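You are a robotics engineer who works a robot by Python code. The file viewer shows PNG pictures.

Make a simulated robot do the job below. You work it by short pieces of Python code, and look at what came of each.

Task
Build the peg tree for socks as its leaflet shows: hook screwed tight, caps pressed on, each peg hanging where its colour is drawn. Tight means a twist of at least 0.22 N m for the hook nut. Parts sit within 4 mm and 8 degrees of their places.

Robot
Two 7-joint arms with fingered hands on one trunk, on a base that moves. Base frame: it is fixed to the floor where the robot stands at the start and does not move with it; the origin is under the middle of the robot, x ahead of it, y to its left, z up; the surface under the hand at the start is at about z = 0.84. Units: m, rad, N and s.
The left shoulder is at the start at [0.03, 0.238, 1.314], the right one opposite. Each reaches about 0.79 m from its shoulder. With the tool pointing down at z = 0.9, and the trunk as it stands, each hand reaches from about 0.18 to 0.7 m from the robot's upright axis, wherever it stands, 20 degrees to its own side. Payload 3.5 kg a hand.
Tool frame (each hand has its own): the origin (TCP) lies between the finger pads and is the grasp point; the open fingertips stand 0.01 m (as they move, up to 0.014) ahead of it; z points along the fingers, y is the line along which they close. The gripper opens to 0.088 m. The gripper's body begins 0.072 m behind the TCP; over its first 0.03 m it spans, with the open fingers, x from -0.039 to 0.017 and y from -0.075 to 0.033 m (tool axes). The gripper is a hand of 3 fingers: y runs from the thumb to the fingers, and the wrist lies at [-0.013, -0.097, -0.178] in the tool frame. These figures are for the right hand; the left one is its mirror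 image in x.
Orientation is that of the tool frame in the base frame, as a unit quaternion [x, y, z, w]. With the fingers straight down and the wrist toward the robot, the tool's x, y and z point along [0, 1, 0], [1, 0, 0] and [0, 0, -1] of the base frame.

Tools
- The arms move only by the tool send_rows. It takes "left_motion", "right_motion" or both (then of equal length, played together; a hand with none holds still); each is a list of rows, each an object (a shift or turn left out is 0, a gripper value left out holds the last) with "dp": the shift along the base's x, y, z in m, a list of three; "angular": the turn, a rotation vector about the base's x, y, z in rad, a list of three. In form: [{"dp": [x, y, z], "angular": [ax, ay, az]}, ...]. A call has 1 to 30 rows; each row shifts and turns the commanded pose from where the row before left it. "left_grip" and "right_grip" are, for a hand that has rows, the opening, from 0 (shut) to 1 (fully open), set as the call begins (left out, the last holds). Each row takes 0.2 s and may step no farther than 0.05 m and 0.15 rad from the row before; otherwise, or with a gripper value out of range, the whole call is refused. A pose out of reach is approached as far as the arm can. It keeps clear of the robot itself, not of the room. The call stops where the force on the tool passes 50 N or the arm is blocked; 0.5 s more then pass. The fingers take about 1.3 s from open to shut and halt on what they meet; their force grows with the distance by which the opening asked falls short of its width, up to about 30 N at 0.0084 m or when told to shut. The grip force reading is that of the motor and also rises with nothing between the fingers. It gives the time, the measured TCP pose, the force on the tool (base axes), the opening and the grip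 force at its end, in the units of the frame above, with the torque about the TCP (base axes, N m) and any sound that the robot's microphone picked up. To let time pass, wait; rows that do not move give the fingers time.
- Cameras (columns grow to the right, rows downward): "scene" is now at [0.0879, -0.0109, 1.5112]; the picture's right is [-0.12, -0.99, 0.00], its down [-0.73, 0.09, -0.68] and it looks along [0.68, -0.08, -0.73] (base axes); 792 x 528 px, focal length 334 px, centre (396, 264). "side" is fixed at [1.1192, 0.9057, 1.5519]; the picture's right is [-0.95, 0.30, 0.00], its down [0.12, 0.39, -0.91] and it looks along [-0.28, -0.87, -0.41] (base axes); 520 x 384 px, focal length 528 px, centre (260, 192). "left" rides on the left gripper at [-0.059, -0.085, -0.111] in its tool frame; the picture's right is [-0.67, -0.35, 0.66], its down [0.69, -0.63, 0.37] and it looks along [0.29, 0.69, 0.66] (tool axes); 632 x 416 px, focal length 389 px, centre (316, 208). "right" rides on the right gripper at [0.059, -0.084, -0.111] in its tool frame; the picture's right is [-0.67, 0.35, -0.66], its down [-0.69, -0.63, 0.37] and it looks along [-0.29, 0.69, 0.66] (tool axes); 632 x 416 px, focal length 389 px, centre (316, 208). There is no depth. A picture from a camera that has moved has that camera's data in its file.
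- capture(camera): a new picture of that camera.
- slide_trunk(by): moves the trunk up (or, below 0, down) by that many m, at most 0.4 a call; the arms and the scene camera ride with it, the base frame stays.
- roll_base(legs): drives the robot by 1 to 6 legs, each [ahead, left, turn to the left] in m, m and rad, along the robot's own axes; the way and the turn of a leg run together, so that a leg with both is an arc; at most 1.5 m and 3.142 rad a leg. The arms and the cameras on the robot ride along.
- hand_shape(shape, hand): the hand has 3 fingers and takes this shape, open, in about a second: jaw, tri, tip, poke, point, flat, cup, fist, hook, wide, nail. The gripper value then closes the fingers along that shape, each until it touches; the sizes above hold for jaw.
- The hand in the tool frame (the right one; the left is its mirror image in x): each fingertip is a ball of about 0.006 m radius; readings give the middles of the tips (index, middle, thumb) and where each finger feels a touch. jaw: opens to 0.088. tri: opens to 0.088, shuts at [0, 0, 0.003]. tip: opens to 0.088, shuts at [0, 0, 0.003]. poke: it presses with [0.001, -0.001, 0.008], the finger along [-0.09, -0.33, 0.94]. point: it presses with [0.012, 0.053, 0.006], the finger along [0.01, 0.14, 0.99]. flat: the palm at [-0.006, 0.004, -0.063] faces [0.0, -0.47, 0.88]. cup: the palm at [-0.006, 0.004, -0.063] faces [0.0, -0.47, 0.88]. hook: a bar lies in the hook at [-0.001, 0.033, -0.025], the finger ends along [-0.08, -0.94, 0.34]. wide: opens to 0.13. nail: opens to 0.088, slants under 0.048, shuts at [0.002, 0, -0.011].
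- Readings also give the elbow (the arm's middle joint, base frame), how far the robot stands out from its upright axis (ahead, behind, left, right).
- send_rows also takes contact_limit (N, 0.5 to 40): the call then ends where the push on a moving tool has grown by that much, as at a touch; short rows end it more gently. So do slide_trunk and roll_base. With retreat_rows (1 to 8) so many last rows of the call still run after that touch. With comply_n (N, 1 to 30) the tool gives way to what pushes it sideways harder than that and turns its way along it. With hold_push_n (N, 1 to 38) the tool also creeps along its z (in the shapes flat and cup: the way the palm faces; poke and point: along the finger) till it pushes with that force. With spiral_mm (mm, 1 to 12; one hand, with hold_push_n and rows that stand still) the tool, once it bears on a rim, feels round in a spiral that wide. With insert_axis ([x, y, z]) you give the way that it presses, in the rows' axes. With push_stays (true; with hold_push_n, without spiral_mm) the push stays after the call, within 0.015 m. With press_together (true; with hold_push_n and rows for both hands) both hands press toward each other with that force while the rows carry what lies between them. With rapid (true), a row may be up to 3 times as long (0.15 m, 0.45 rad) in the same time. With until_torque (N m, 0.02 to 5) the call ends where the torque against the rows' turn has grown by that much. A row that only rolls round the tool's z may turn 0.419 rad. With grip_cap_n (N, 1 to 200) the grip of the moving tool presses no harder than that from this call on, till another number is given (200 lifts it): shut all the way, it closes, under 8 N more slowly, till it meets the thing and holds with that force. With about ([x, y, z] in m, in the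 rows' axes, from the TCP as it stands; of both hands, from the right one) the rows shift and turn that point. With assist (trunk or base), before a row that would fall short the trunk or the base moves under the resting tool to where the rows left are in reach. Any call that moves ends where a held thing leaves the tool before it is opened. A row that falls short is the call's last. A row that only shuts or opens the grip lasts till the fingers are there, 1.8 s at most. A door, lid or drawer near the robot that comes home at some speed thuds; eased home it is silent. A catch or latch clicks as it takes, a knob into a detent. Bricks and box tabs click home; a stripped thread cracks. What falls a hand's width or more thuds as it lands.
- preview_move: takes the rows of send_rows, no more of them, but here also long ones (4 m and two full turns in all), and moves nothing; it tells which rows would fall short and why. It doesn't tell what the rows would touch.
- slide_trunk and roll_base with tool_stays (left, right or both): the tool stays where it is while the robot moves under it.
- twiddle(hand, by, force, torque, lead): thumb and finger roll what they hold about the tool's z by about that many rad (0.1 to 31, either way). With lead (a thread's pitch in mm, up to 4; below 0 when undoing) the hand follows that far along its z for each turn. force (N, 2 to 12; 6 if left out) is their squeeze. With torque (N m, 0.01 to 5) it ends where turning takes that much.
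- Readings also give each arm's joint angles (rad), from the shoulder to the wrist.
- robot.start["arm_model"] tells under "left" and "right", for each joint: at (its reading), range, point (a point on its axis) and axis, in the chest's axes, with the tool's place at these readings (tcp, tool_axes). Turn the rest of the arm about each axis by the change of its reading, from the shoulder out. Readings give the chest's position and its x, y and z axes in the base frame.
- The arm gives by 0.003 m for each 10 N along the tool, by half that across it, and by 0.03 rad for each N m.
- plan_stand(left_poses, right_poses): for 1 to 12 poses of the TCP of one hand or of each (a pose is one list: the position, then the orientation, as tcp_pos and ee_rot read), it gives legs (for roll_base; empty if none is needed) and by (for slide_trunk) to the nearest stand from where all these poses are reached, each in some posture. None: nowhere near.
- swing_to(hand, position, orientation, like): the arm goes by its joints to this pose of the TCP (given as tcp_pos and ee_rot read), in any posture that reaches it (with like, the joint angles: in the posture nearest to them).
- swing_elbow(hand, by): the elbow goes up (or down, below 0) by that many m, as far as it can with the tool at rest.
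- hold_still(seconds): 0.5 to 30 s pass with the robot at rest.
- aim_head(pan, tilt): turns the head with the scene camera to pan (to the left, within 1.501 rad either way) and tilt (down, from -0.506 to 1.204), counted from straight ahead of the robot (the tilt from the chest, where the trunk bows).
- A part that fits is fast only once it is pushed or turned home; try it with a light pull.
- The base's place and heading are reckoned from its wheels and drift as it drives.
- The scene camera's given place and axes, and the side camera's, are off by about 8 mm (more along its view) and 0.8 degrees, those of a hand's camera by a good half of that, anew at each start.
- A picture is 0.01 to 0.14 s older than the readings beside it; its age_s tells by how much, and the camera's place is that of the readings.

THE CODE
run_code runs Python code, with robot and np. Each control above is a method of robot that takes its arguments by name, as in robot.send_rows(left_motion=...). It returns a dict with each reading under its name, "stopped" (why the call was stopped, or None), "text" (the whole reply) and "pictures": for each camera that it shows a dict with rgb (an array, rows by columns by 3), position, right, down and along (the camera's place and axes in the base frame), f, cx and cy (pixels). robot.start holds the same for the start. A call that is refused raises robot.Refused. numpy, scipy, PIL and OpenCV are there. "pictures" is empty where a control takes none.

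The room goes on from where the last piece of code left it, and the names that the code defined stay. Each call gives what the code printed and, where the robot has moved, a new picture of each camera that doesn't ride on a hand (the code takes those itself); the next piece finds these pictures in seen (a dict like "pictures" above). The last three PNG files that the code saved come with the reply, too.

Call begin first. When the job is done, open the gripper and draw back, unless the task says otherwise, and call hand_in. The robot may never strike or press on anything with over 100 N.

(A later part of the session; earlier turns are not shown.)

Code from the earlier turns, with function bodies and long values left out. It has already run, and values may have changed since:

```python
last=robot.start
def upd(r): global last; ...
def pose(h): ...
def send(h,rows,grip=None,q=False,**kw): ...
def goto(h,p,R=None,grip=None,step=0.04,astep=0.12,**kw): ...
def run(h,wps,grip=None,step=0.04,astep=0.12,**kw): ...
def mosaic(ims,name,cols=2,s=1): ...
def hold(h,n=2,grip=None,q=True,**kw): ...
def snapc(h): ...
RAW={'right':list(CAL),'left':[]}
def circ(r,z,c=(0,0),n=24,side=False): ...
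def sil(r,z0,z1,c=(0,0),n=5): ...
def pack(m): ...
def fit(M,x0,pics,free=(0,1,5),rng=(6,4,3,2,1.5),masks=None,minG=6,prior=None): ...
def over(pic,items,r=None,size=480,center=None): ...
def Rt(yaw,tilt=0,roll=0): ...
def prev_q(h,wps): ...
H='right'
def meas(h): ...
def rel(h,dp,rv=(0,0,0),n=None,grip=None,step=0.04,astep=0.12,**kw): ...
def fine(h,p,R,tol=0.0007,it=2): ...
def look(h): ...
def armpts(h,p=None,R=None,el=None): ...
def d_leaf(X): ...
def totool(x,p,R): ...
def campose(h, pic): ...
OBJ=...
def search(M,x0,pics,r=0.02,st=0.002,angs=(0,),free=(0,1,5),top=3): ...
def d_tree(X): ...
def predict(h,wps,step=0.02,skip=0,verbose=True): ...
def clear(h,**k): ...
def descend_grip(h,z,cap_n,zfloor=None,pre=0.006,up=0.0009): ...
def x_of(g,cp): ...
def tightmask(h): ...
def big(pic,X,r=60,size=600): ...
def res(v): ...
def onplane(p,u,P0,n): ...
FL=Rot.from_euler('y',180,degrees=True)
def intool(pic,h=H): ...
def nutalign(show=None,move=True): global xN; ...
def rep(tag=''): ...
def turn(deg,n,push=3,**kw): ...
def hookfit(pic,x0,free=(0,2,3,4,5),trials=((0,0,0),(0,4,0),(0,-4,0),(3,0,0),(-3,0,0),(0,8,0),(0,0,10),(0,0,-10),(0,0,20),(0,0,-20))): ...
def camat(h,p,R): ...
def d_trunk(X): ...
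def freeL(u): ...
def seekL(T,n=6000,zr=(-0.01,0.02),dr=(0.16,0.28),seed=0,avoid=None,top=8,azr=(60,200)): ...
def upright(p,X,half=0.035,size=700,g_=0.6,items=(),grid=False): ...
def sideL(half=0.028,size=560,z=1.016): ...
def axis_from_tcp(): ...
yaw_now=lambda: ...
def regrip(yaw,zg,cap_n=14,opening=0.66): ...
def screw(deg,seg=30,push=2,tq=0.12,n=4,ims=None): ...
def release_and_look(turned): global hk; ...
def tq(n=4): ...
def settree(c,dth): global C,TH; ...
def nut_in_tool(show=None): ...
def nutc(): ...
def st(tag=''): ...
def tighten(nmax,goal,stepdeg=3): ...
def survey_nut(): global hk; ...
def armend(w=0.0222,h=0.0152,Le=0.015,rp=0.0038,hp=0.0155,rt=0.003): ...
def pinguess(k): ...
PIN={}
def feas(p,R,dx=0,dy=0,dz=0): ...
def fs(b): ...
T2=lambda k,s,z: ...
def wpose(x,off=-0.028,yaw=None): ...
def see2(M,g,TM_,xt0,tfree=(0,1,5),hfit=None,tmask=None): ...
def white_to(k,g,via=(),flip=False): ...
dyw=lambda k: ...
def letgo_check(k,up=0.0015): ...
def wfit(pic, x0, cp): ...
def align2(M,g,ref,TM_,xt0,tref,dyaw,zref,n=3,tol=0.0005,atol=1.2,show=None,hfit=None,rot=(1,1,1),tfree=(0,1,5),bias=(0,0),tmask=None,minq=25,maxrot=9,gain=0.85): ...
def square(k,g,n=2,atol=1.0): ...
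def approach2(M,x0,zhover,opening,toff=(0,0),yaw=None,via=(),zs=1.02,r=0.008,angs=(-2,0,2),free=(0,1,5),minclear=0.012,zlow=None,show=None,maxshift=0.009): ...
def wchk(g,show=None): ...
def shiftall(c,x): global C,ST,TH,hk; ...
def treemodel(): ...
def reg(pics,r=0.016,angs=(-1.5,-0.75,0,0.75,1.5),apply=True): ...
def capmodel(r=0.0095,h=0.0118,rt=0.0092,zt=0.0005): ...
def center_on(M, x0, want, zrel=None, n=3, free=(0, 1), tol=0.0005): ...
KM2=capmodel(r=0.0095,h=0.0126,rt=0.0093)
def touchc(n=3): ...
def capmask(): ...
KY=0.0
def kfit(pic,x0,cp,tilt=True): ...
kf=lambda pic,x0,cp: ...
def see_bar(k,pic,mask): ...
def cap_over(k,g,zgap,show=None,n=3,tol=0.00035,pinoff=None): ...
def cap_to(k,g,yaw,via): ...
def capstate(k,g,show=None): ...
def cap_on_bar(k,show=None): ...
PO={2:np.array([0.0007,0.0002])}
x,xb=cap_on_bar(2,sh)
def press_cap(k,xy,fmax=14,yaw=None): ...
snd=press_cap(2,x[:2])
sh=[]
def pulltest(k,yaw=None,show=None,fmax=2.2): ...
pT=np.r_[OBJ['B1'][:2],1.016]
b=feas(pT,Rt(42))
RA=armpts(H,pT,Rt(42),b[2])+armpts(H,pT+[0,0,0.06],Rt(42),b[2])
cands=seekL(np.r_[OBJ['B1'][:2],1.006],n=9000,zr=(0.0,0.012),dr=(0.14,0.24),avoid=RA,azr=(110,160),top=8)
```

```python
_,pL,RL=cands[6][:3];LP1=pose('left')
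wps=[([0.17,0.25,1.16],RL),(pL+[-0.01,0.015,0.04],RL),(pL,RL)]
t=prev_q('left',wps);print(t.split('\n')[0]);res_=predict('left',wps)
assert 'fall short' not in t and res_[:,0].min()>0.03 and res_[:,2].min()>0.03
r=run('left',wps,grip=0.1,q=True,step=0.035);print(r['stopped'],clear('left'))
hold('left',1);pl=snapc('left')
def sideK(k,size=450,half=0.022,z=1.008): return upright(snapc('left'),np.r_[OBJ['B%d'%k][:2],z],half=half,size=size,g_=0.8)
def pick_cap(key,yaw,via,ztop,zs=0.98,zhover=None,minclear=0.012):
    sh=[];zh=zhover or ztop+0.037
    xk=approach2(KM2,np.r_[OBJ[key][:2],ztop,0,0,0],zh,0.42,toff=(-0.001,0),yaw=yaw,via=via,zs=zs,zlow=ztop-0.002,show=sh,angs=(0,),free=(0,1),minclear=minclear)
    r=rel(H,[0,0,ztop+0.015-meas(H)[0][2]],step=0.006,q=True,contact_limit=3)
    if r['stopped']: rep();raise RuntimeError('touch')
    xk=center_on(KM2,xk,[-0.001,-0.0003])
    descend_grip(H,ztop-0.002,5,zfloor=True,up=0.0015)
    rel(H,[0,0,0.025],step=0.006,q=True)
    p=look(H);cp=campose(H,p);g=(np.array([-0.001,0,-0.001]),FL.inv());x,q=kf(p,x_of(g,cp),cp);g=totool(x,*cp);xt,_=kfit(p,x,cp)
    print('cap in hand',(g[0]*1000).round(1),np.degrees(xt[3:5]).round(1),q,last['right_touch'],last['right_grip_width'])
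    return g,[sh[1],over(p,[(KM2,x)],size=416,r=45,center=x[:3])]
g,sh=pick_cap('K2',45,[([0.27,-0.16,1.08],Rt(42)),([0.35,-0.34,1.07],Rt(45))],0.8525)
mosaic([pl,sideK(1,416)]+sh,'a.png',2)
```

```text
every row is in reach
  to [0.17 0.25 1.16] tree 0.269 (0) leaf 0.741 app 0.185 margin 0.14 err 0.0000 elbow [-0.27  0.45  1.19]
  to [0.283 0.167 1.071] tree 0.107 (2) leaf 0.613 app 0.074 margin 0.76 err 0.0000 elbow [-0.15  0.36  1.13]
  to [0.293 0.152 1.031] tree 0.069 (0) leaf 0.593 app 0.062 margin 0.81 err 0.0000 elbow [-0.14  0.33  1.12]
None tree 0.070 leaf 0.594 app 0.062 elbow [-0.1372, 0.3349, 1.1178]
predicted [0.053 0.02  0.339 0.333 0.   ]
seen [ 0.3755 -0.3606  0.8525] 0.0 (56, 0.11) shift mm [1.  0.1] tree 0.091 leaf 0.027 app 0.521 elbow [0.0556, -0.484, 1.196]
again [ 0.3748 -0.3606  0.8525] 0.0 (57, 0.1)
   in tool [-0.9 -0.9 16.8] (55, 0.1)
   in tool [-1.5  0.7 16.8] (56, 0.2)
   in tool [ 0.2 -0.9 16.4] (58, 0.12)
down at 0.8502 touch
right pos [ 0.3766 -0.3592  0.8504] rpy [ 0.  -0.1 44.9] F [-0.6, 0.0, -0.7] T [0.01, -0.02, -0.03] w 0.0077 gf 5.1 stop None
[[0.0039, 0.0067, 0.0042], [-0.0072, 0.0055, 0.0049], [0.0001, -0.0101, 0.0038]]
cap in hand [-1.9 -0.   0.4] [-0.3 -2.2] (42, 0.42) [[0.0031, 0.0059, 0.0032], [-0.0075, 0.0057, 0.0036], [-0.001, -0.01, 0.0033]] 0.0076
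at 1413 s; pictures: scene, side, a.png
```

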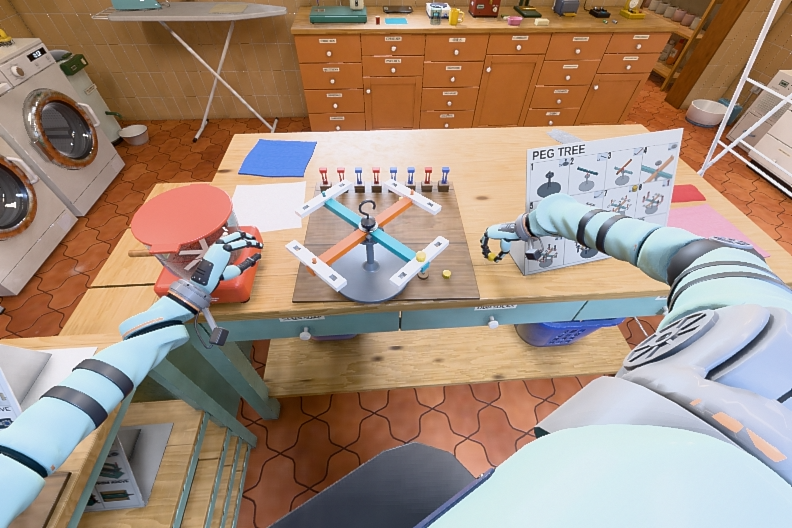

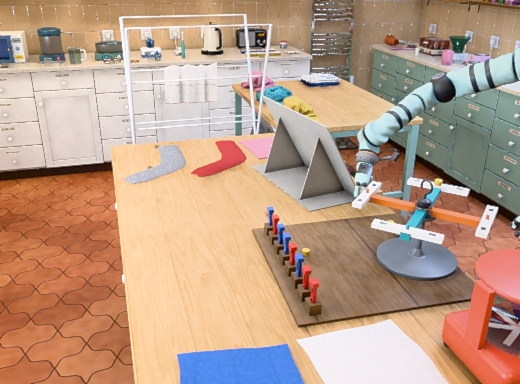

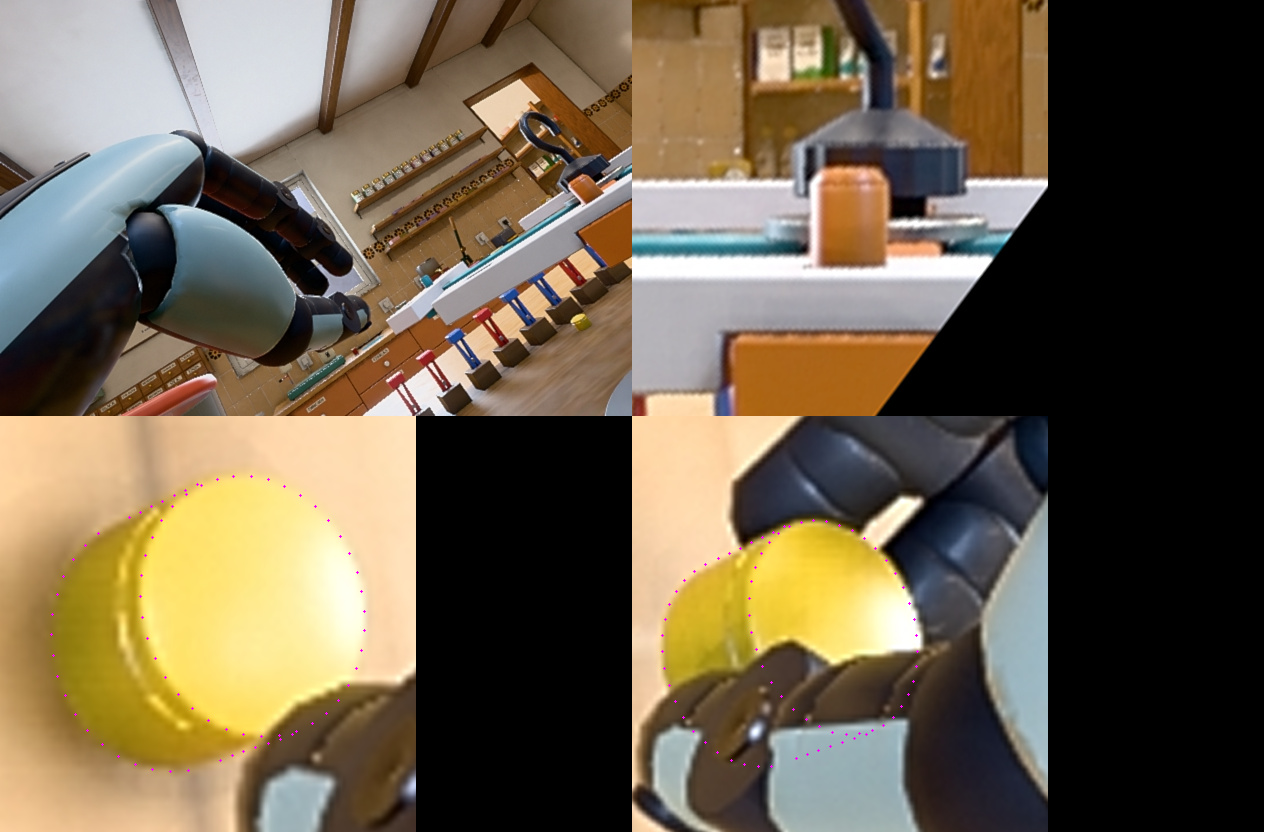

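```python
PINM=pack(sil(0.0038,0.002,0.007,n=7)+circ(0.003,0.0093,n=20))
def setKY():
    global KY
    tc=touchc(4);p=look(H);q_=intool(p);q_['mask']=capmask()
    xx,s=fit(KM2,np.r_[-tc[0],tc[1],0.001,0,0,0],[q_],free=(0,1,2),rng=(5,3,1.5));print('touch centre',(tc*1000).round(1),'free depth',(xx[:3]*1000).round(1),s)
    KY=0.6*tc[1]+0.4*np.clip(xx[1],tc[1]-0.0015,tc[1]+0.0015)
p0,R0=pose(H)
cap_to(1,g,42,[([p0[0]-0.01,p0[1],1.06],R0),([0.27,-0.15,1.08],Rt(42))])
setKY();sh=[]
g,off,e=cap_over(1,g,0.017,sh,n=2)
g,off2,e=cap_over(1,g,0.004,sh,pinoff=off*0.7,n=2)
mosaic(sh+[sideK(1,500,z=1.014)],'a.png',3)
```

```text
[0.028 0.028 0.141 0.336 0.   ]
None tree 0.028 leaf 0.288 app 0.139 elbow [0.1656, -0.3097, 1.1959] 0.0079
touch centre [-2.2 -1.2  9. ] free depth [ 2.4 -0.7  1.2] (40, 0.24)
  err mm [ 1.4  1.4 -1.9] cap (39, 0.26) [-2.3 -1.  -1.6] bar [-0.4  2.4 -0.1] (152, 0.02) pin off [ 0.1 -0.6] (17, 0.15)
  err mm [ 0.9  1.1 -0.2] cap (39, 0.28) [-2.3 -1.  -1.6] bar [-0.3  2.1 -1.4] (148, 0.04) pin off [-0.  -0.6] (16, 0.23)
  err mm [-1.3  0.7  0.4] cap (39, 0.27) [-2.3 -1.  -1.6] bar [ 1.4  3.1 -2.2] (148, 0.06) pin off [-0.8  0.2] (15, 0.11)
  err mm [ -1.1   0.7 -12.4] cap (39, 0.28) [-2.3 -1.  -1.6] bar [ 1.3  3.  -2.1] (148, 0.02) pin off [-0.6  0.1] None
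  err mm [-0.3  1.1 -0.6] cap (39, 0.31) [-2.3 -1.  -1.6] bar [ 1.4  2.3 -1.8] (132, 0.01) pin off [-0.6  0.1] None
  err mm [ 0.2 -0.4  0.1] cap (39, 0.26) [-2.3 -1.  -1.6] bar [ 0.5  2.2 -1. ] (122, 0.06) pin off [-0.6  0.1] None
at 1425 s; pictures: scene, side, a.png
```

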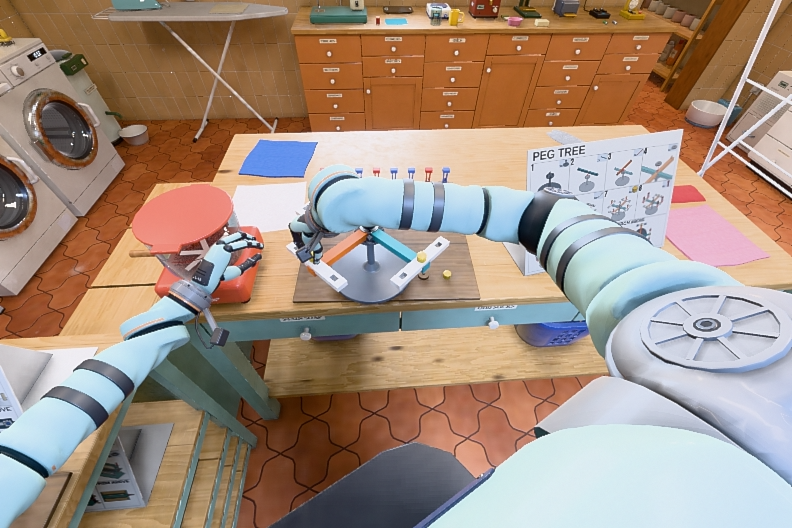

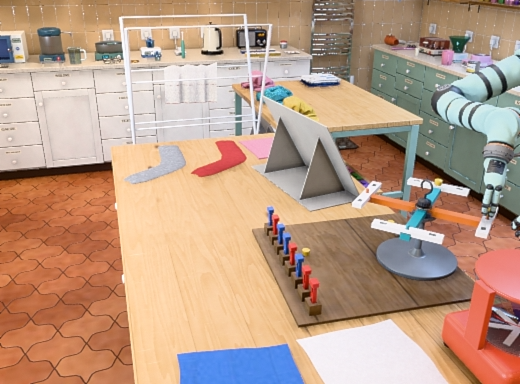

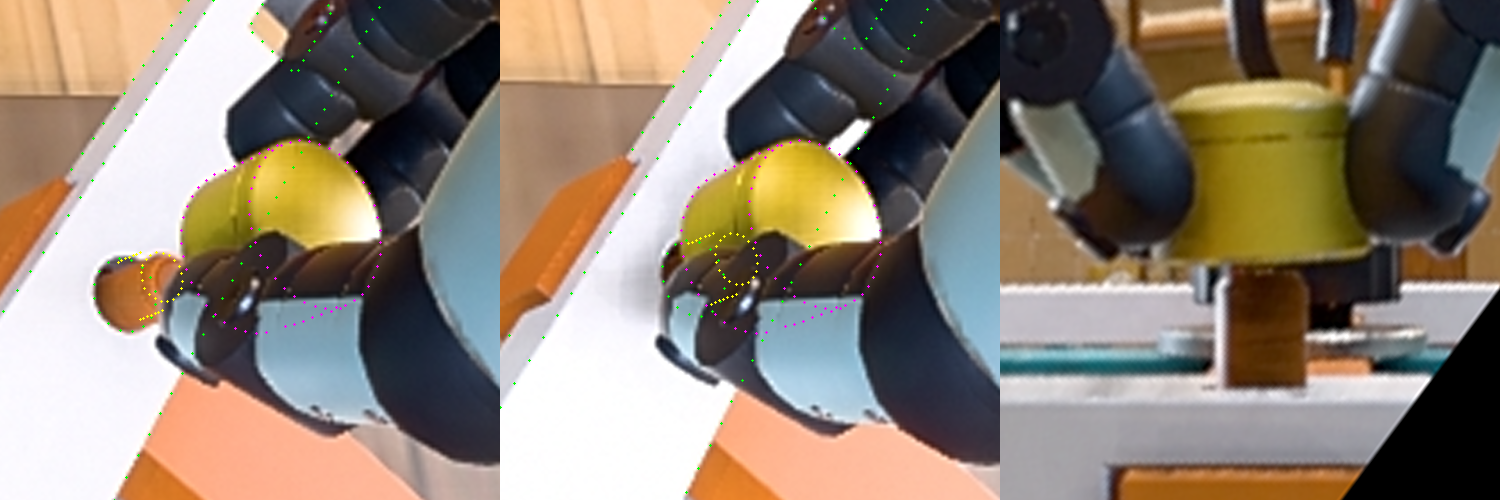

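```python
ims=[]
def slide_on(k,g,nmax=12,ims=None,side=None):
    for i in range(nmax):
        r=rel(H,[0,0,-0.0012],step=0.0006,q=True,contact_limit=2.5);g0=g;snd=r.get('sound');g,d=capstate(k,g);F=np.array(last['right_mean force'])
        if ims is not None: ims.append(side())
        if snd: print('sound',snd)
        if F[2]>1.3 or g0[0][2]-g[0][2]>0.0007 and d[2]<2.5 or g[0][2]<-0.004: break
        if np.linalg.norm(F[:2])>1.0: rel(H,np.r_[np.clip(F[:2]*0.0004,-0.0008,0.0008),0],q=True)
    return g,d
g,d=slide_on(1,g,ims=ims,side=lambda:sideK(1,330,z=1.012))
mosaic(ims,'a.png',5)
```

```text
cap rel. bar mm [-0.3  0.5 10.5] in hand [-2.7 -1.  -1.5] tilt [-2.8 -0.8] (39, 0.25) (124, 0.13) F [-0.11, 0.5, -0.3] w 0.0096
  cap rel. bar mm [-0.3 -0.   9.7] in hand [-2.7 -1.  -1.6] tilt [-3.5 -2.3] (39, 0.27) (127, 0.03) F [0.39, 0.24, 0.03] w 0.0096
  cap rel. bar mm [-0.3  0.3  8.6] in hand [-2.8 -1.  -1.7] tilt [-3.  -3.1] (37, 0.23) (121, 0.05) F [1.11, -0.21, 0.62] w 0.0096
  cap rel. bar mm [0.4 0.  5.6] in hand [-2.7 -1.  -0.6] tilt [-2.4 -1.6] (36, 0.25) (124, 0.02) F [0.51, -0.8, 0.53] w 0.0062
  cap rel. bar mm [0.5 0.  4.2] in hand [-2.7 -1.  -0.8] tilt [-0.3 -1. ] (38, 0.2) (119, 0.03) F [0.44, -0.35, 0.23] w 0.0066
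  cap rel. bar mm [ 0.4 -0.1  3.2] in hand [-2.7 -1.  -0.8] tilt [-0.9 -0.3] (39, 0.2) (116, 0.02) F [-0.01, 0.29, -0.02] w 0.0066
  cap rel. bar mm [-1.7  1.1  4.2] in hand [-2.9 -1.  -0.9] tilt [-1.8 -1.4] (37, 0.21) (62, 0.3) F [1.02, -0.7, 0.73] w 0.0066
  cap rel. bar mm [ 0.3 -0.4  1.5] in hand [-2.8 -1.  -0.8] tilt [-1.4 -0. ] (38, 0.23) (116, 0.02) F [0.27, -0.3, -0.26] w 0.0066
  cap rel. bar mm [3.  2.4 1.6] in hand [-2.7 -1.  -1.6] tilt [-1.1  0.3] (39, 0.2) (104, 0.03) F [-0.44, -0.47, 0.28] w 0.0087
at 1435 s; pictures: scene, side, a.png
```

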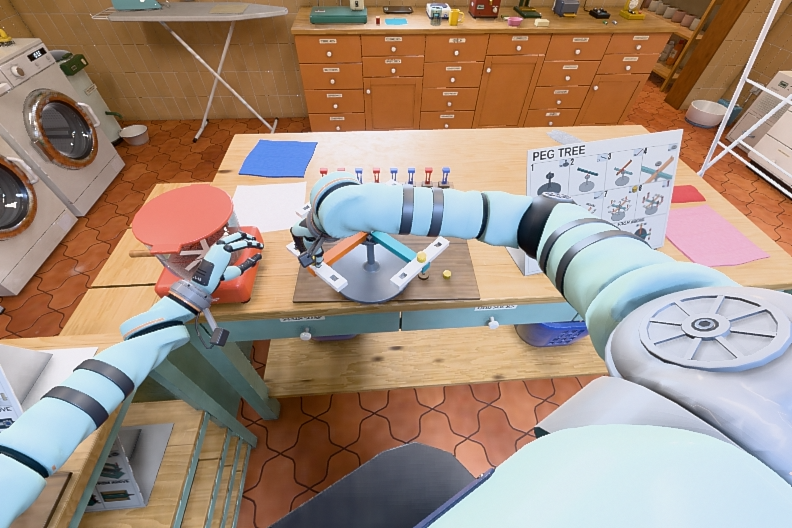

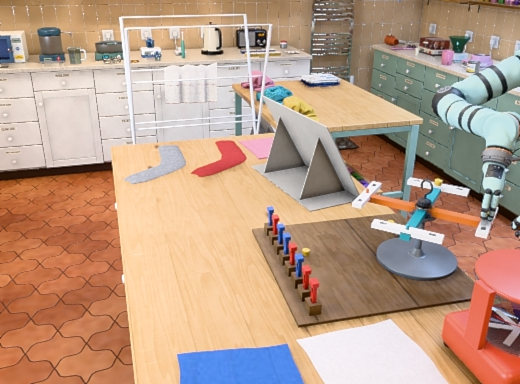

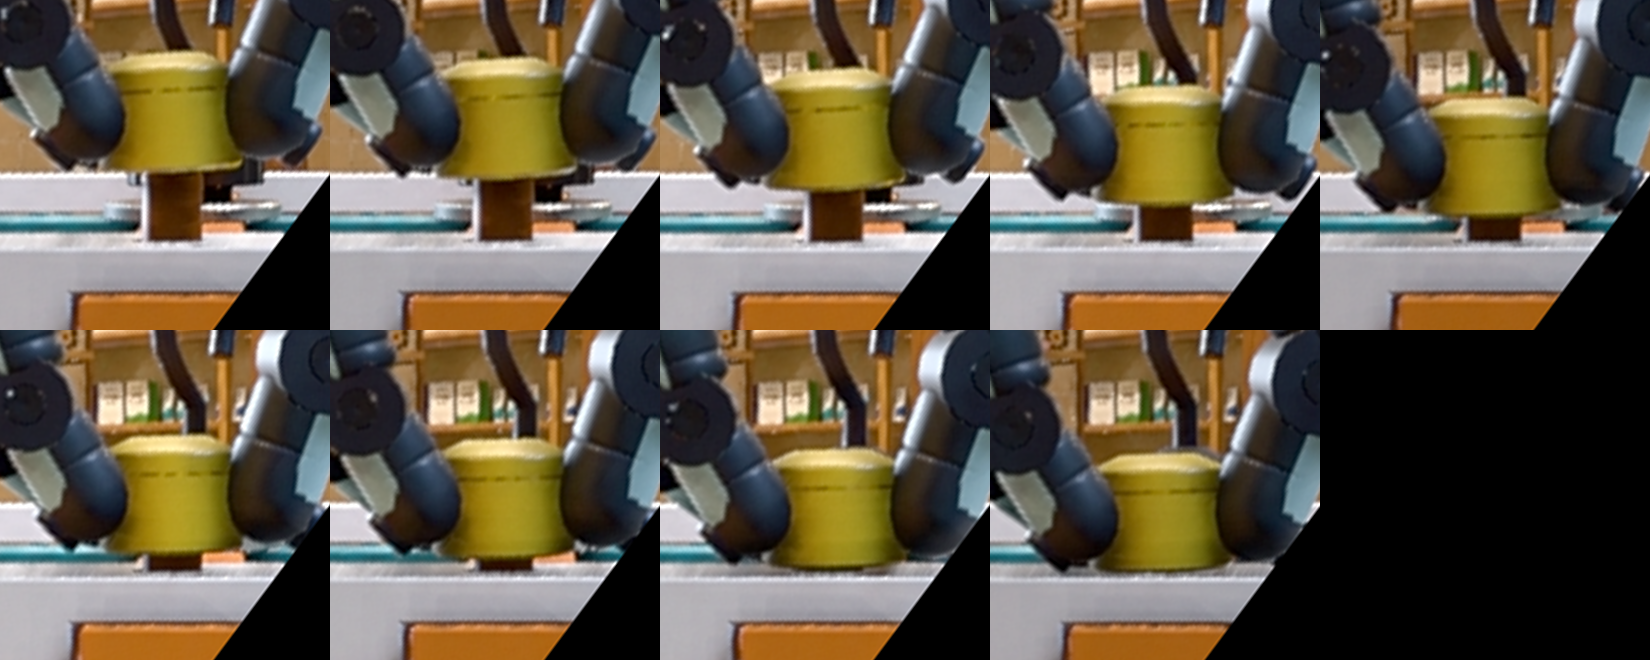

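```python
ims=[sideK(1,330,z=1.012)]
for i in range(4):
    r=send(H,[{'dp':[0,0,0.0007]},{'dp':[0,0,0]},{'dp':[0,0,0]},{'dp':[0,0,0]}],q=True);rep();ims.append(sideK(1,330,z=1.012))
    if last['right_mean force'][2]<-2.2: break
rel(H,[0,0,-0.0007*(i+1)],q=True,n=3);hold(H,2);rep();ims.append(sideK(1,330,z=1.012))
hold(H,4,0.42);rel(H,[0,0,0.02],step=0.008,q=True);ims.append(sideK(1,330,z=1.012))
mosaic(ims,'a.png',4)
```

```text
[0.2779 0.0511 1.015 ] F [0.05, -0.06, -0.31] T [0.01, -0.01, -0.01] w 0.0088  
 [0.279  0.0503 1.0167] F [0.1, 0.01, 0.07] T [0.0, 0.01, -0.03] w 0.0092  
 [0.2792 0.0506 1.0171] F [-0.06, -0.38, -0.22] T [-0.01, -0.01, 0.01] w 0.0092  
 [0.2771 0.0515 1.0176] F [0.28, -0.42, -0.04] T [0.0, -0.01, -0.01] w 0.0092  
 [0.2795 0.0509 1.0144] F [0.07, 0.19, 0.24] T [-0.02, 0.0, -0.02] w 0.0092
at 1443 s; pictures: scene, side, a.png
```

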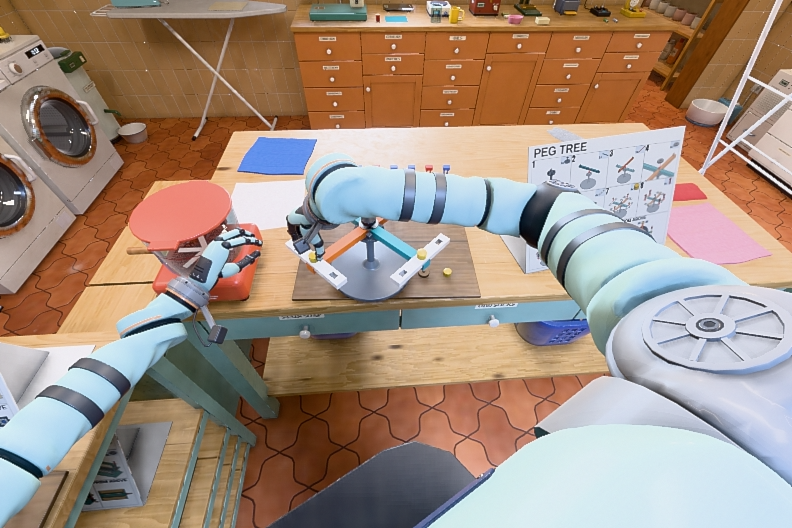

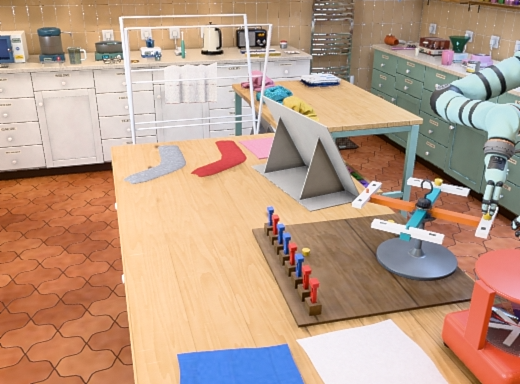

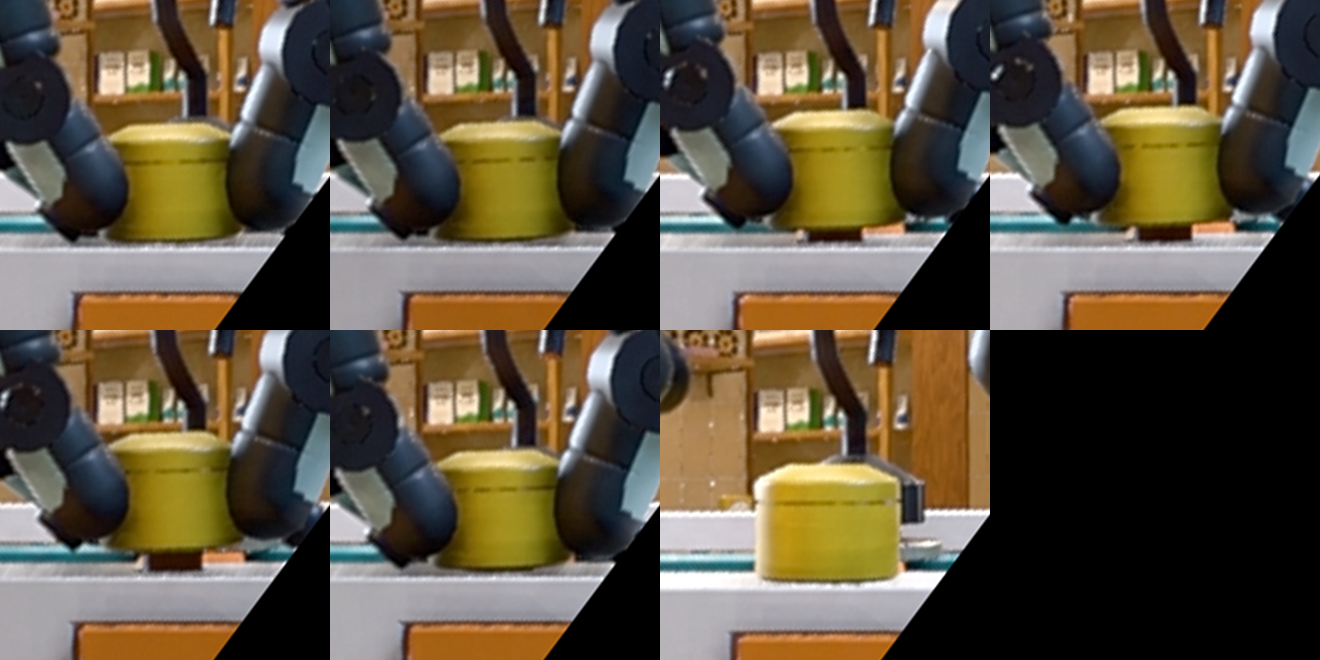

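```python
PO[1]=np.array([0.0,0.0]);OBJ['B1'][:2]+=[0.0003,0.002];PIN[1][:2]+=[0.0003,0.002]
ims=[]
def press_and_test(k,fmax=17,side=None,ims=None):
    pic=look(H);x,q=search(KM2,np.r_[OBJ['B%d'%k][:2],1.0158,0,0,0],[dict(pic,mask=tightmask(H))],r=0.004,st=0.002,free=(0,1));print('cap at',x[:3],q)
    assert q[1]<0.5 and q[0]>35
    rel(H,[0,0,0.02],step=0.01,q=True);upd(robot.hand_shape(shape='poke',hand=H))
    R=pose(H)[1];p=np.r_[x[:2],1.0345]-R.apply([0.0012,0.001,0])
    goto(H,p,R,q=True,step=0.008);fine(H,p,R)
    r=rel(H,[0,0,-0.014],step=0.001,q=True,contact_limit=2)
    if not r['stopped']: raise RuntimeError('no touch')
    out=[]
    for i in range(22):
        r=send(H,[{'dp':[0,0,-0.0009]},{'dp':[0,0,0]},{'dp':[0,0,0]}],q=True);F=r.get('right_mean force',r['right_force']);out.append((r['right_tcp_pos'][2],F[2]))
        if r.get('sound'): print('sound',r['sound'])
        if F[2]>fmax or r['stopped'] or np.hypot(F[0],F[1])>7: break
    hold(H,3);print('press',out,last['right_mean force'])
    if side: ims.append(side())
    rel(H,[0,0,0.012],step=0.003,q=True);rel(H,[0,0,0.022],step=0.01,q=True)
    if side: ims.append(side())
    upd(robot.hand_shape(shape='jaw',hand=H));hold(H,5,0.42)
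    # light pull
    p=np.r_[x[:2],1.03]-R.apply([-0.001,0,0]);goto(H,p,R,q=True,step=0.01)
    x=center_on(KM2,x,[-0.001,-0.0003],n=2,tol=0.0007)
    r=rel(H,[0,0,1.0155-meas(H)[0][2]],step=0.002,q=True,contact_limit=2)
    if r['stopped']: rel(H,[0,0,0.001],q=True)
    for i in range(4):
        r=hold(H,1,0.0,grip_cap_n=6)
        if r[H+'_gripper_force']>3: break
    hold(H,3);F=np.array(last['right_mean force'])
    if np.linalg.norm(F[:2])>0.6: rel(H,np.r_[F[:2]*0.0004,0],q=True)
    pa_=look(H);fz=[]
    for i in range(5):
        r=send(H,[{'dp':[0,0,0.0006]},{'dp':[0,0,0]},{'dp':[0,0,0]},{'dp':[0,0,0]}],q=True);fz.append(r['right_mean force'])
        if fz[-1][2]<-1.8: break
    pb_=look(H)
    if side: ims.append(side())
    g=(np.array([-0.001,0,0.0]),FL.inv());zz=[]
    for p_ in(pa_,pb_):
        cp=campose(H,p_);xx,q=kf(p_,x_of(g,cp),cp);g=totool(xx,*cp);zz.append(g[0][2])
    print('pull: hand up %.1f mm, cap slid in the fingers %.1f mm, forces'%(0.6*(i+1),(zz[1]-zz[0])*1000),fz)
    rel(H,[0,0,-0.0006*(i+1)],q=True,n=2);hold(H,4,0.42);rel(H,[0,0,0.02],step=0.008,q=True)
    pic=look(H);ims.append(big(pic,x[:3]-[0,0,0.006],r=50,size=330))
    OBJ['C%d'%k]=x
press_and_test(1,side=lambda:sideK(1,330,z=1.012),ims=ims)
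ims.append(sideK(1,330,z=1.012))
mosaic(ims,'a.png',5)
```

```text
cap at [0.2799 0.048  1.0158] (53, 0.21)
press [(1.0276, 1.44), (1.0273, 3.25), (1.026, 3.27), (1.0258, 5.57), (1.0264, 8.35), (1.0264, 9.81), (1.0279, 12.9), (1.0279, 14.64), (1.0278, 16.5), (1.0276, 18.73)] [0.59, -1.64, 18.95]
   in tool [-1.9  2.  14.6] (68, 0.21)
   in tool [-1.3 -0.2 14.4] (60, 0.25)
pull: hand up 1.2 mm, cap slid in the fingers 0.8 mm, forces [[-0.39, 0.37, 0.16], [-0.59, 0.41, -2.61]]
at 1478 s; pictures: scene, side, a.png
```

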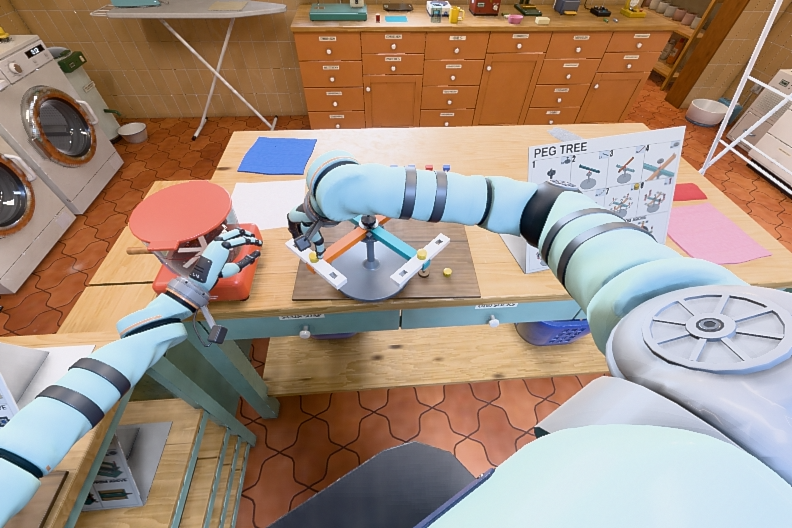

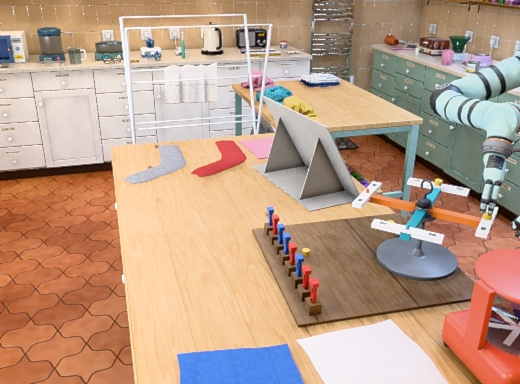

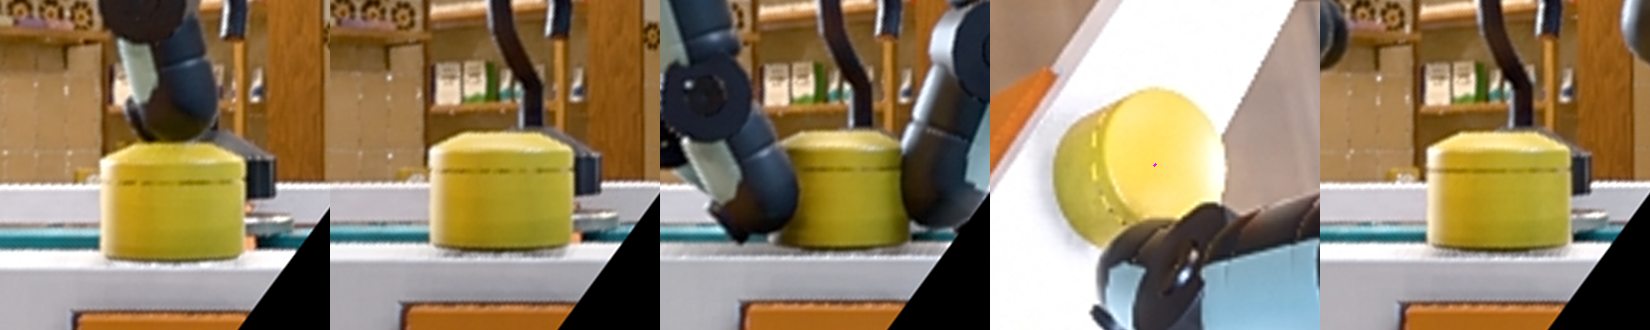

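```python
r=run('left',[(pL+[-0.03,0.04,0.06],RL),([0.17,0.25,1.16],RL),LP1],q=True,step=0.035);print(r['stopped'],last['left_tcp_pos'])
via=[([0.28,0.05,1.08],Rt(42)),([0.27,-0.15,1.08],Rt(60)),([0.33,-0.30,1.07],Rt(90)),([0.335,-0.30,0.905],Rt(90))]
g,sh=pick_cap('K4',90,via,0.8610,zs=0.895,zhover=0.895)
mosaic(sh+[RAW[H][-1]],'a.png',3);print(clear(H))
```

```text
None [0.015, 0.3468, 1.2217]
predicted [0.002 0.059 0.141 0.352 0.   ]
every row is in reach
right fingertips at the last pose, as now bent (base frame): [[0.336, -0.219, 0.854], [0.35, -0.22, 0.855], [0.341, -0.27, 0.855]]
  to [0.28 0.05 1.08] tree 0.045 (0) leaf 0.289 app 0.141 margin 0.66 err 0.0000 elbow [ 0.17 -0.31  1.21]
  to [ 0.27 -0.15  1.08] tree 0.058 (0) leaf 0.288 app 0.166 margin 0.44 err 0.0000 elbow [ 0.08 -0.49  1.28]
  to [ 0.33 -0.3   1.07] tree 0.061 (0) leaf 0.146 app 0.345 margin 0.35 err 0.0000 elbow [ 0.07 -0.49  1.26]
  to [ 0.335 -0.3    0.905] tree 0.020 (0) leaf 0.059 app 0.457 margin 0.39 err 0.0000 elbow [ 0.07 -0.45  1.16]
  to [ 0.341 -0.243  0.895] tree 0.002 (1) leaf 0.066 app 0.400 margin 0.65 err 0.0000 elbow [ 0.09 -0.43  1.15]
  to [ 0.341 -0.243  0.895] tree 0.002 (1) leaf 0.080 app 0.400 margin 0.70 err 0.0000 elbow [ 0.09 -0.43  1.15]
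  to [ 0.341 -0.243  0.859] tree 0.025 (3) leaf 0.069 app 0.400 margin 0.73 err 0.0000 elbow [ 0.09 -0.41  1.13]
Traceback (most recent call last):
  File "code201", line 3, in <module>
    g,sh=pick_cap('K4',90,via,0.8610,zs=0.895,zhover=0.895)
         ~~~~~~~~^^^^^^^^^^^^^^^^^^^^^^^^^^^^^^^^^^^^^^^^^^
  File "code196", line 10, in pick_cap
    xk=approach2(KM2,np.r_[OBJ[key][:2],ztop,0,0,0],zh,0.42,toff=(-0.001,0),yaw=yaw,via=via,zs=zs,zlow=ztop-0.002,show=sh,angs=(0,),free=(0,1),minclear=minclear)
  File "code173", line 10, in approach2
    if 'fall short' in t or res_[:,:3].min()<minclear: print(t);predict(H,chk_);raise RuntimeError('reach')
                                                                                ^^^^^^^^^^^^^^^^^^^^^^^^^^^
RuntimeError: reach
at 1483 s; pictures: scene, side
```

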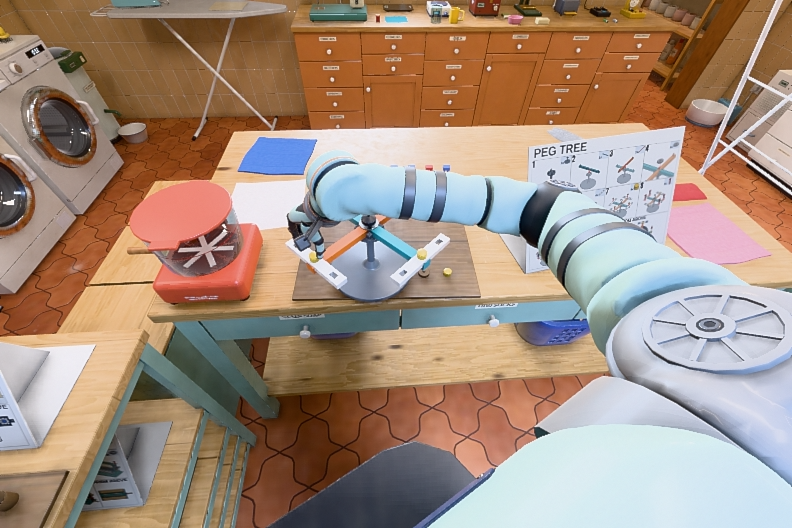

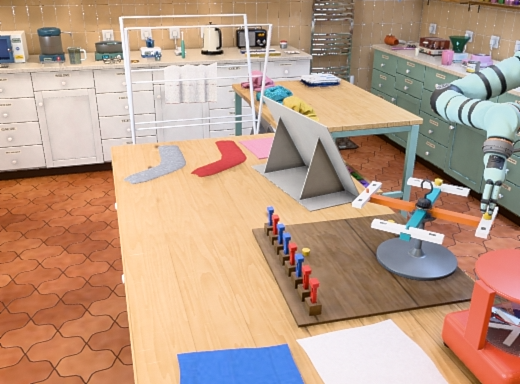

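```python
for yw in (50,60,70,80,90,100):
    out=[]
    for z in (0.859,0.88,0.89):
        p=np.r_[OBJ['K4'][:2],z];a=armpts(H,p,Rt(yw),np.array([0.09,-0.42,1.15]));out.append('%.3f/%.3f'%(min(d_tree(c)-r for c,r in a),min(d_leaf(c)-r for c,r in a)))
    print(yw,out)
via=[([0.28,0.05,1.08],Rt(42)),([0.27,-0.15,1.08],Rt(60)),([0.33,-0.315,1.07],Rt(70)),([0.335,-0.315,0.90],Rt(70)),([0.338,-0.28,0.882],Rt(70))]
predict(H,via+[([*OBJ['K4'][:2],0.88],Rt(70))])
```

```text
50 ['0.022/0.120', '0.010/0.127', '0.006/0.131']
60 ['0.023/0.104', '0.012/0.112', '0.008/0.116']
70 ['0.025/0.090', '0.013/0.098', '0.009/0.101']
80 ['0.025/0.078', '0.014/0.085', '0.009/0.088']
90 ['0.026/0.068', '0.015/0.074', '0.006/0.077']
100 ['0.026/0.062', '0.013/0.067', '0.004/0.070']
  to [0.28 0.05 1.08] tree 0.045 (0) leaf 0.289 app 0.141 margin 0.66 err 0.0000 elbow [ 0.17 -0.31  1.21]
  to [ 0.27 -0.15  1.08] tree 0.058 (0) leaf 0.288 app 0.166 margin 0.44 err 0.0000 elbow [ 0.08 -0.49  1.28]
  to [ 0.33  -0.315  1.07 ] tree 0.062 (0) leaf 0.142 app 0.347 margin 0.48 err 0.0000 elbow [ 0.04 -0.52  1.28]
  to [ 0.335 -0.315  0.9  ] tree 0.039 (1) leaf 0.080 app 0.472 margin 0.52 err 0.0000 elbow [ 0.05 -0.48  1.17]
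  to [ 0.338 -0.28   0.882] tree 0.030 (1) leaf 0.082 app 0.437 margin 0.82 err 0.0000 elbow [ 0.06 -0.46  1.16]
  to [ 0.342 -0.243  0.88 ] tree 0.013 (3) leaf 0.098 app 0.400 margin 0.90 err 0.0000 elbow [ 0.07 -0.45  1.15]
at 1483 s; pictures: none, as the robot has not moved
```

```python
def pick_cap(key,yaw,via,ztop,zs=0.98,zhover=None,minclear=0.012,lift=0.025):
    sh=[];zh=zhover or ztop+0.037
    xk=approach2(KM2,np.r_[OBJ[key][:2],ztop,0,0,0],zh,0.42,toff=(-0.001,0),yaw=yaw,via=via,zs=zs,zlow=ztop-0.002,show=sh,angs=(0,),free=(0,1),minclear=minclear)
    r=rel(H,[0,0,ztop+0.015-meas(H)[0][2]],step=0.006,q=True,contact_limit=3)
    if r['stopped']: rep();raise RuntimeError('touch')
    xk=center_on(KM2,xk,[-0.001,-0.0003])
    descend_grip(H,ztop-0.002,4.5,zfloor=True,up=0.0015)
    rel(H,[0,0,lift],step=0.006,q=True)
    p=look(H);cp=campose(H,p);g=(np.array([-0.001,0,-0.001]),FL.inv());x,q=kf(p,x_of(g,cp),cp);g=totool(x,*cp);xt,_=kfit(p,x,cp)
    print('cap in hand',(g[0]*1000).round(1),np.degrees(xt[3:5]).round(1),q,last['right_touch'],last['right_grip_width'])
    return g,[sh[1],over(p,[(KM2,x)],size=416,r=45,center=x[:3])]
via=[([0.28,0.05,1.08],Rt(42)),([0.27,-0.15,1.08],Rt(60)),([0.33,-0.315,1.07],Rt(80)),([0.335,-0.315,0.90],Rt(85)),([0.338,-0.285,0.88],Rt(85))]
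g,sh=pick_cap('K4',85,via,0.8610,zs=0.879,zhover=0.879,lift=0.015)
mosaic(sh+[RAW[H][-1]],'a.png',3);print(clear(H))
```

```text
predicted [0.014 0.058 0.141 0.397 0.   ]
seen [ 0.3421 -0.2428  0.861 ] 0.0 (58, 0.01) shift mm [0.1 0.5] tree 0.015 leaf 0.079 app 0.402 elbow [0.0835, -0.4299, 1.148]
again [ 0.3422 -0.2427  0.861 ] 0.0 (52, 0.21)
   in tool [-1.7  1.1 14.9] (67, 0.24)
   in tool [-1.9  0.3 14.9] (61, 0.22)
   in tool [-0.2 -1.  13.6] (66, 0.15)
down at 0.8597 touch
right pos [ 0.3423 -0.2427  0.86  ] rpy [ 0.1  0.2 85.2] F [0.3, -0.3, 0.5] T [0.01, -0.01, -0.03] w 0.0124 gf 3.1 stop None
[[0.0038, 0.0055, 0.0038], [-0.0058, 0.0038, 0.0021], [-0.0006, -0.0122, 0.0012]]
cap in hand [-1.5 -1.   1.1] [-1.4 -0.9] (43, 0.25) [[0.0045, 0.005, 0.0039], [-0.0068, 0.0041, 0.0032], [-0.0008, -0.0115, 0.0019]] 0.0091
tree 0.016 leaf 0.078 app 0.398 elbow [0.0878, -0.4274, 1.1489]
at 1499 s; pictures: scene, side, a.png
```

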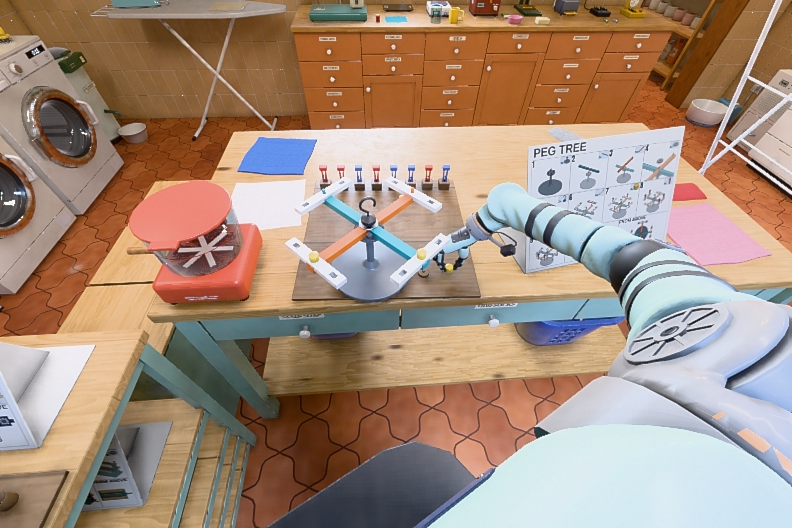

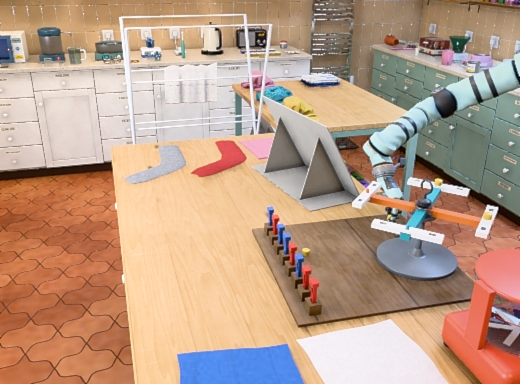

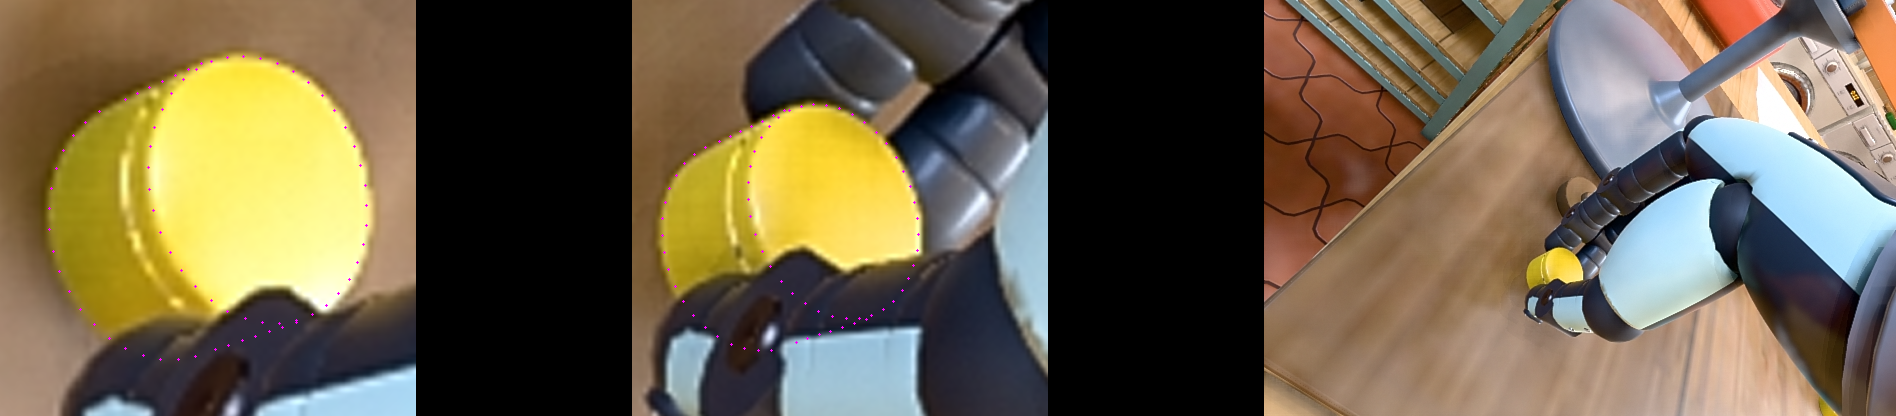

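```python
p0,R0=pose(H)
cap_to(0,g,42,[([0.338,-0.29,0.882],R0),([0.335,-0.315,0.905],R0),([0.33,-0.315,1.07],Rt(80)),([0.47,-0.15,1.10],Rt(55))])
setKY();sh=[]
g,off,e=cap_over(0,g,0.018,sh,n=2)
g,off2,e=cap_over(0,g,0.005,sh,pinoff=off*0.7,n=3)
mosaic(sh,'a.png',2)
```

```text
[0.022 0.056 0.146 0.377 0.   ]
None tree 0.036 leaf 0.337 app 0.144 elbow [0.18, -0.2067, 1.2349] 0.0114
touch centre [-0.7 -2.8  9.3] free depth [ 1.  -2.5  1.3] (42, 0.23)
  err mm [ 4.4  2.2 -1. ] cap (41, 0.19) [-0.9 -2.7 -1.5] bar [ 0.9  1.7 -1.2] (199, 0.25) pin off [-0.   0.7] (16, 0.02)
  err mm [-0.2  0.8 -0.5] cap (40, 0.13) [-0.9 -2.7 -1.5] bar [0.3 2.1 0.8] (211, 0.26) pin off [0.5 0.7] (28, 0.36)
  err mm [-0.2  0.1 -0.6] cap (41, 0.23) [-0.9 -2.7 -1.5] bar [ 0.6  2.5 -1.1] (211, 0.25) pin off [0.  0.7] (25, 0.24)
  err mm [ -0.3   0.1 -13.6] cap (40, 0.21) [-0.9 -2.7 -1.5] bar [ 0.7  2.5 -1.1] (210, 0.24) pin off [0.  0.5] None
  err mm [-2.6 -1.8 -0.3] cap (41, 0.24) [-0.9 -2.7 -1.5] bar [ 0.5  1.1 -1.5] (92, 0.35) pin off [0.  0.5] None
  err mm [1.3 1.7 0.6] cap (41, 0.25) [-0.9 -2.7 -1.5] bar [ 1.1  2.4 -1.1] (176, 0.24) pin off [0.  0.5] None
  err mm [ 0.7 -0.1 -0.9] cap (41, 0.23) [-0.9 -2.7 -1.5] bar [ 1.3  1.9 -0.5] (191, 0.25) pin off [0.  0.5] None
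at 1512 s; pictures: scene, side, a.png
```

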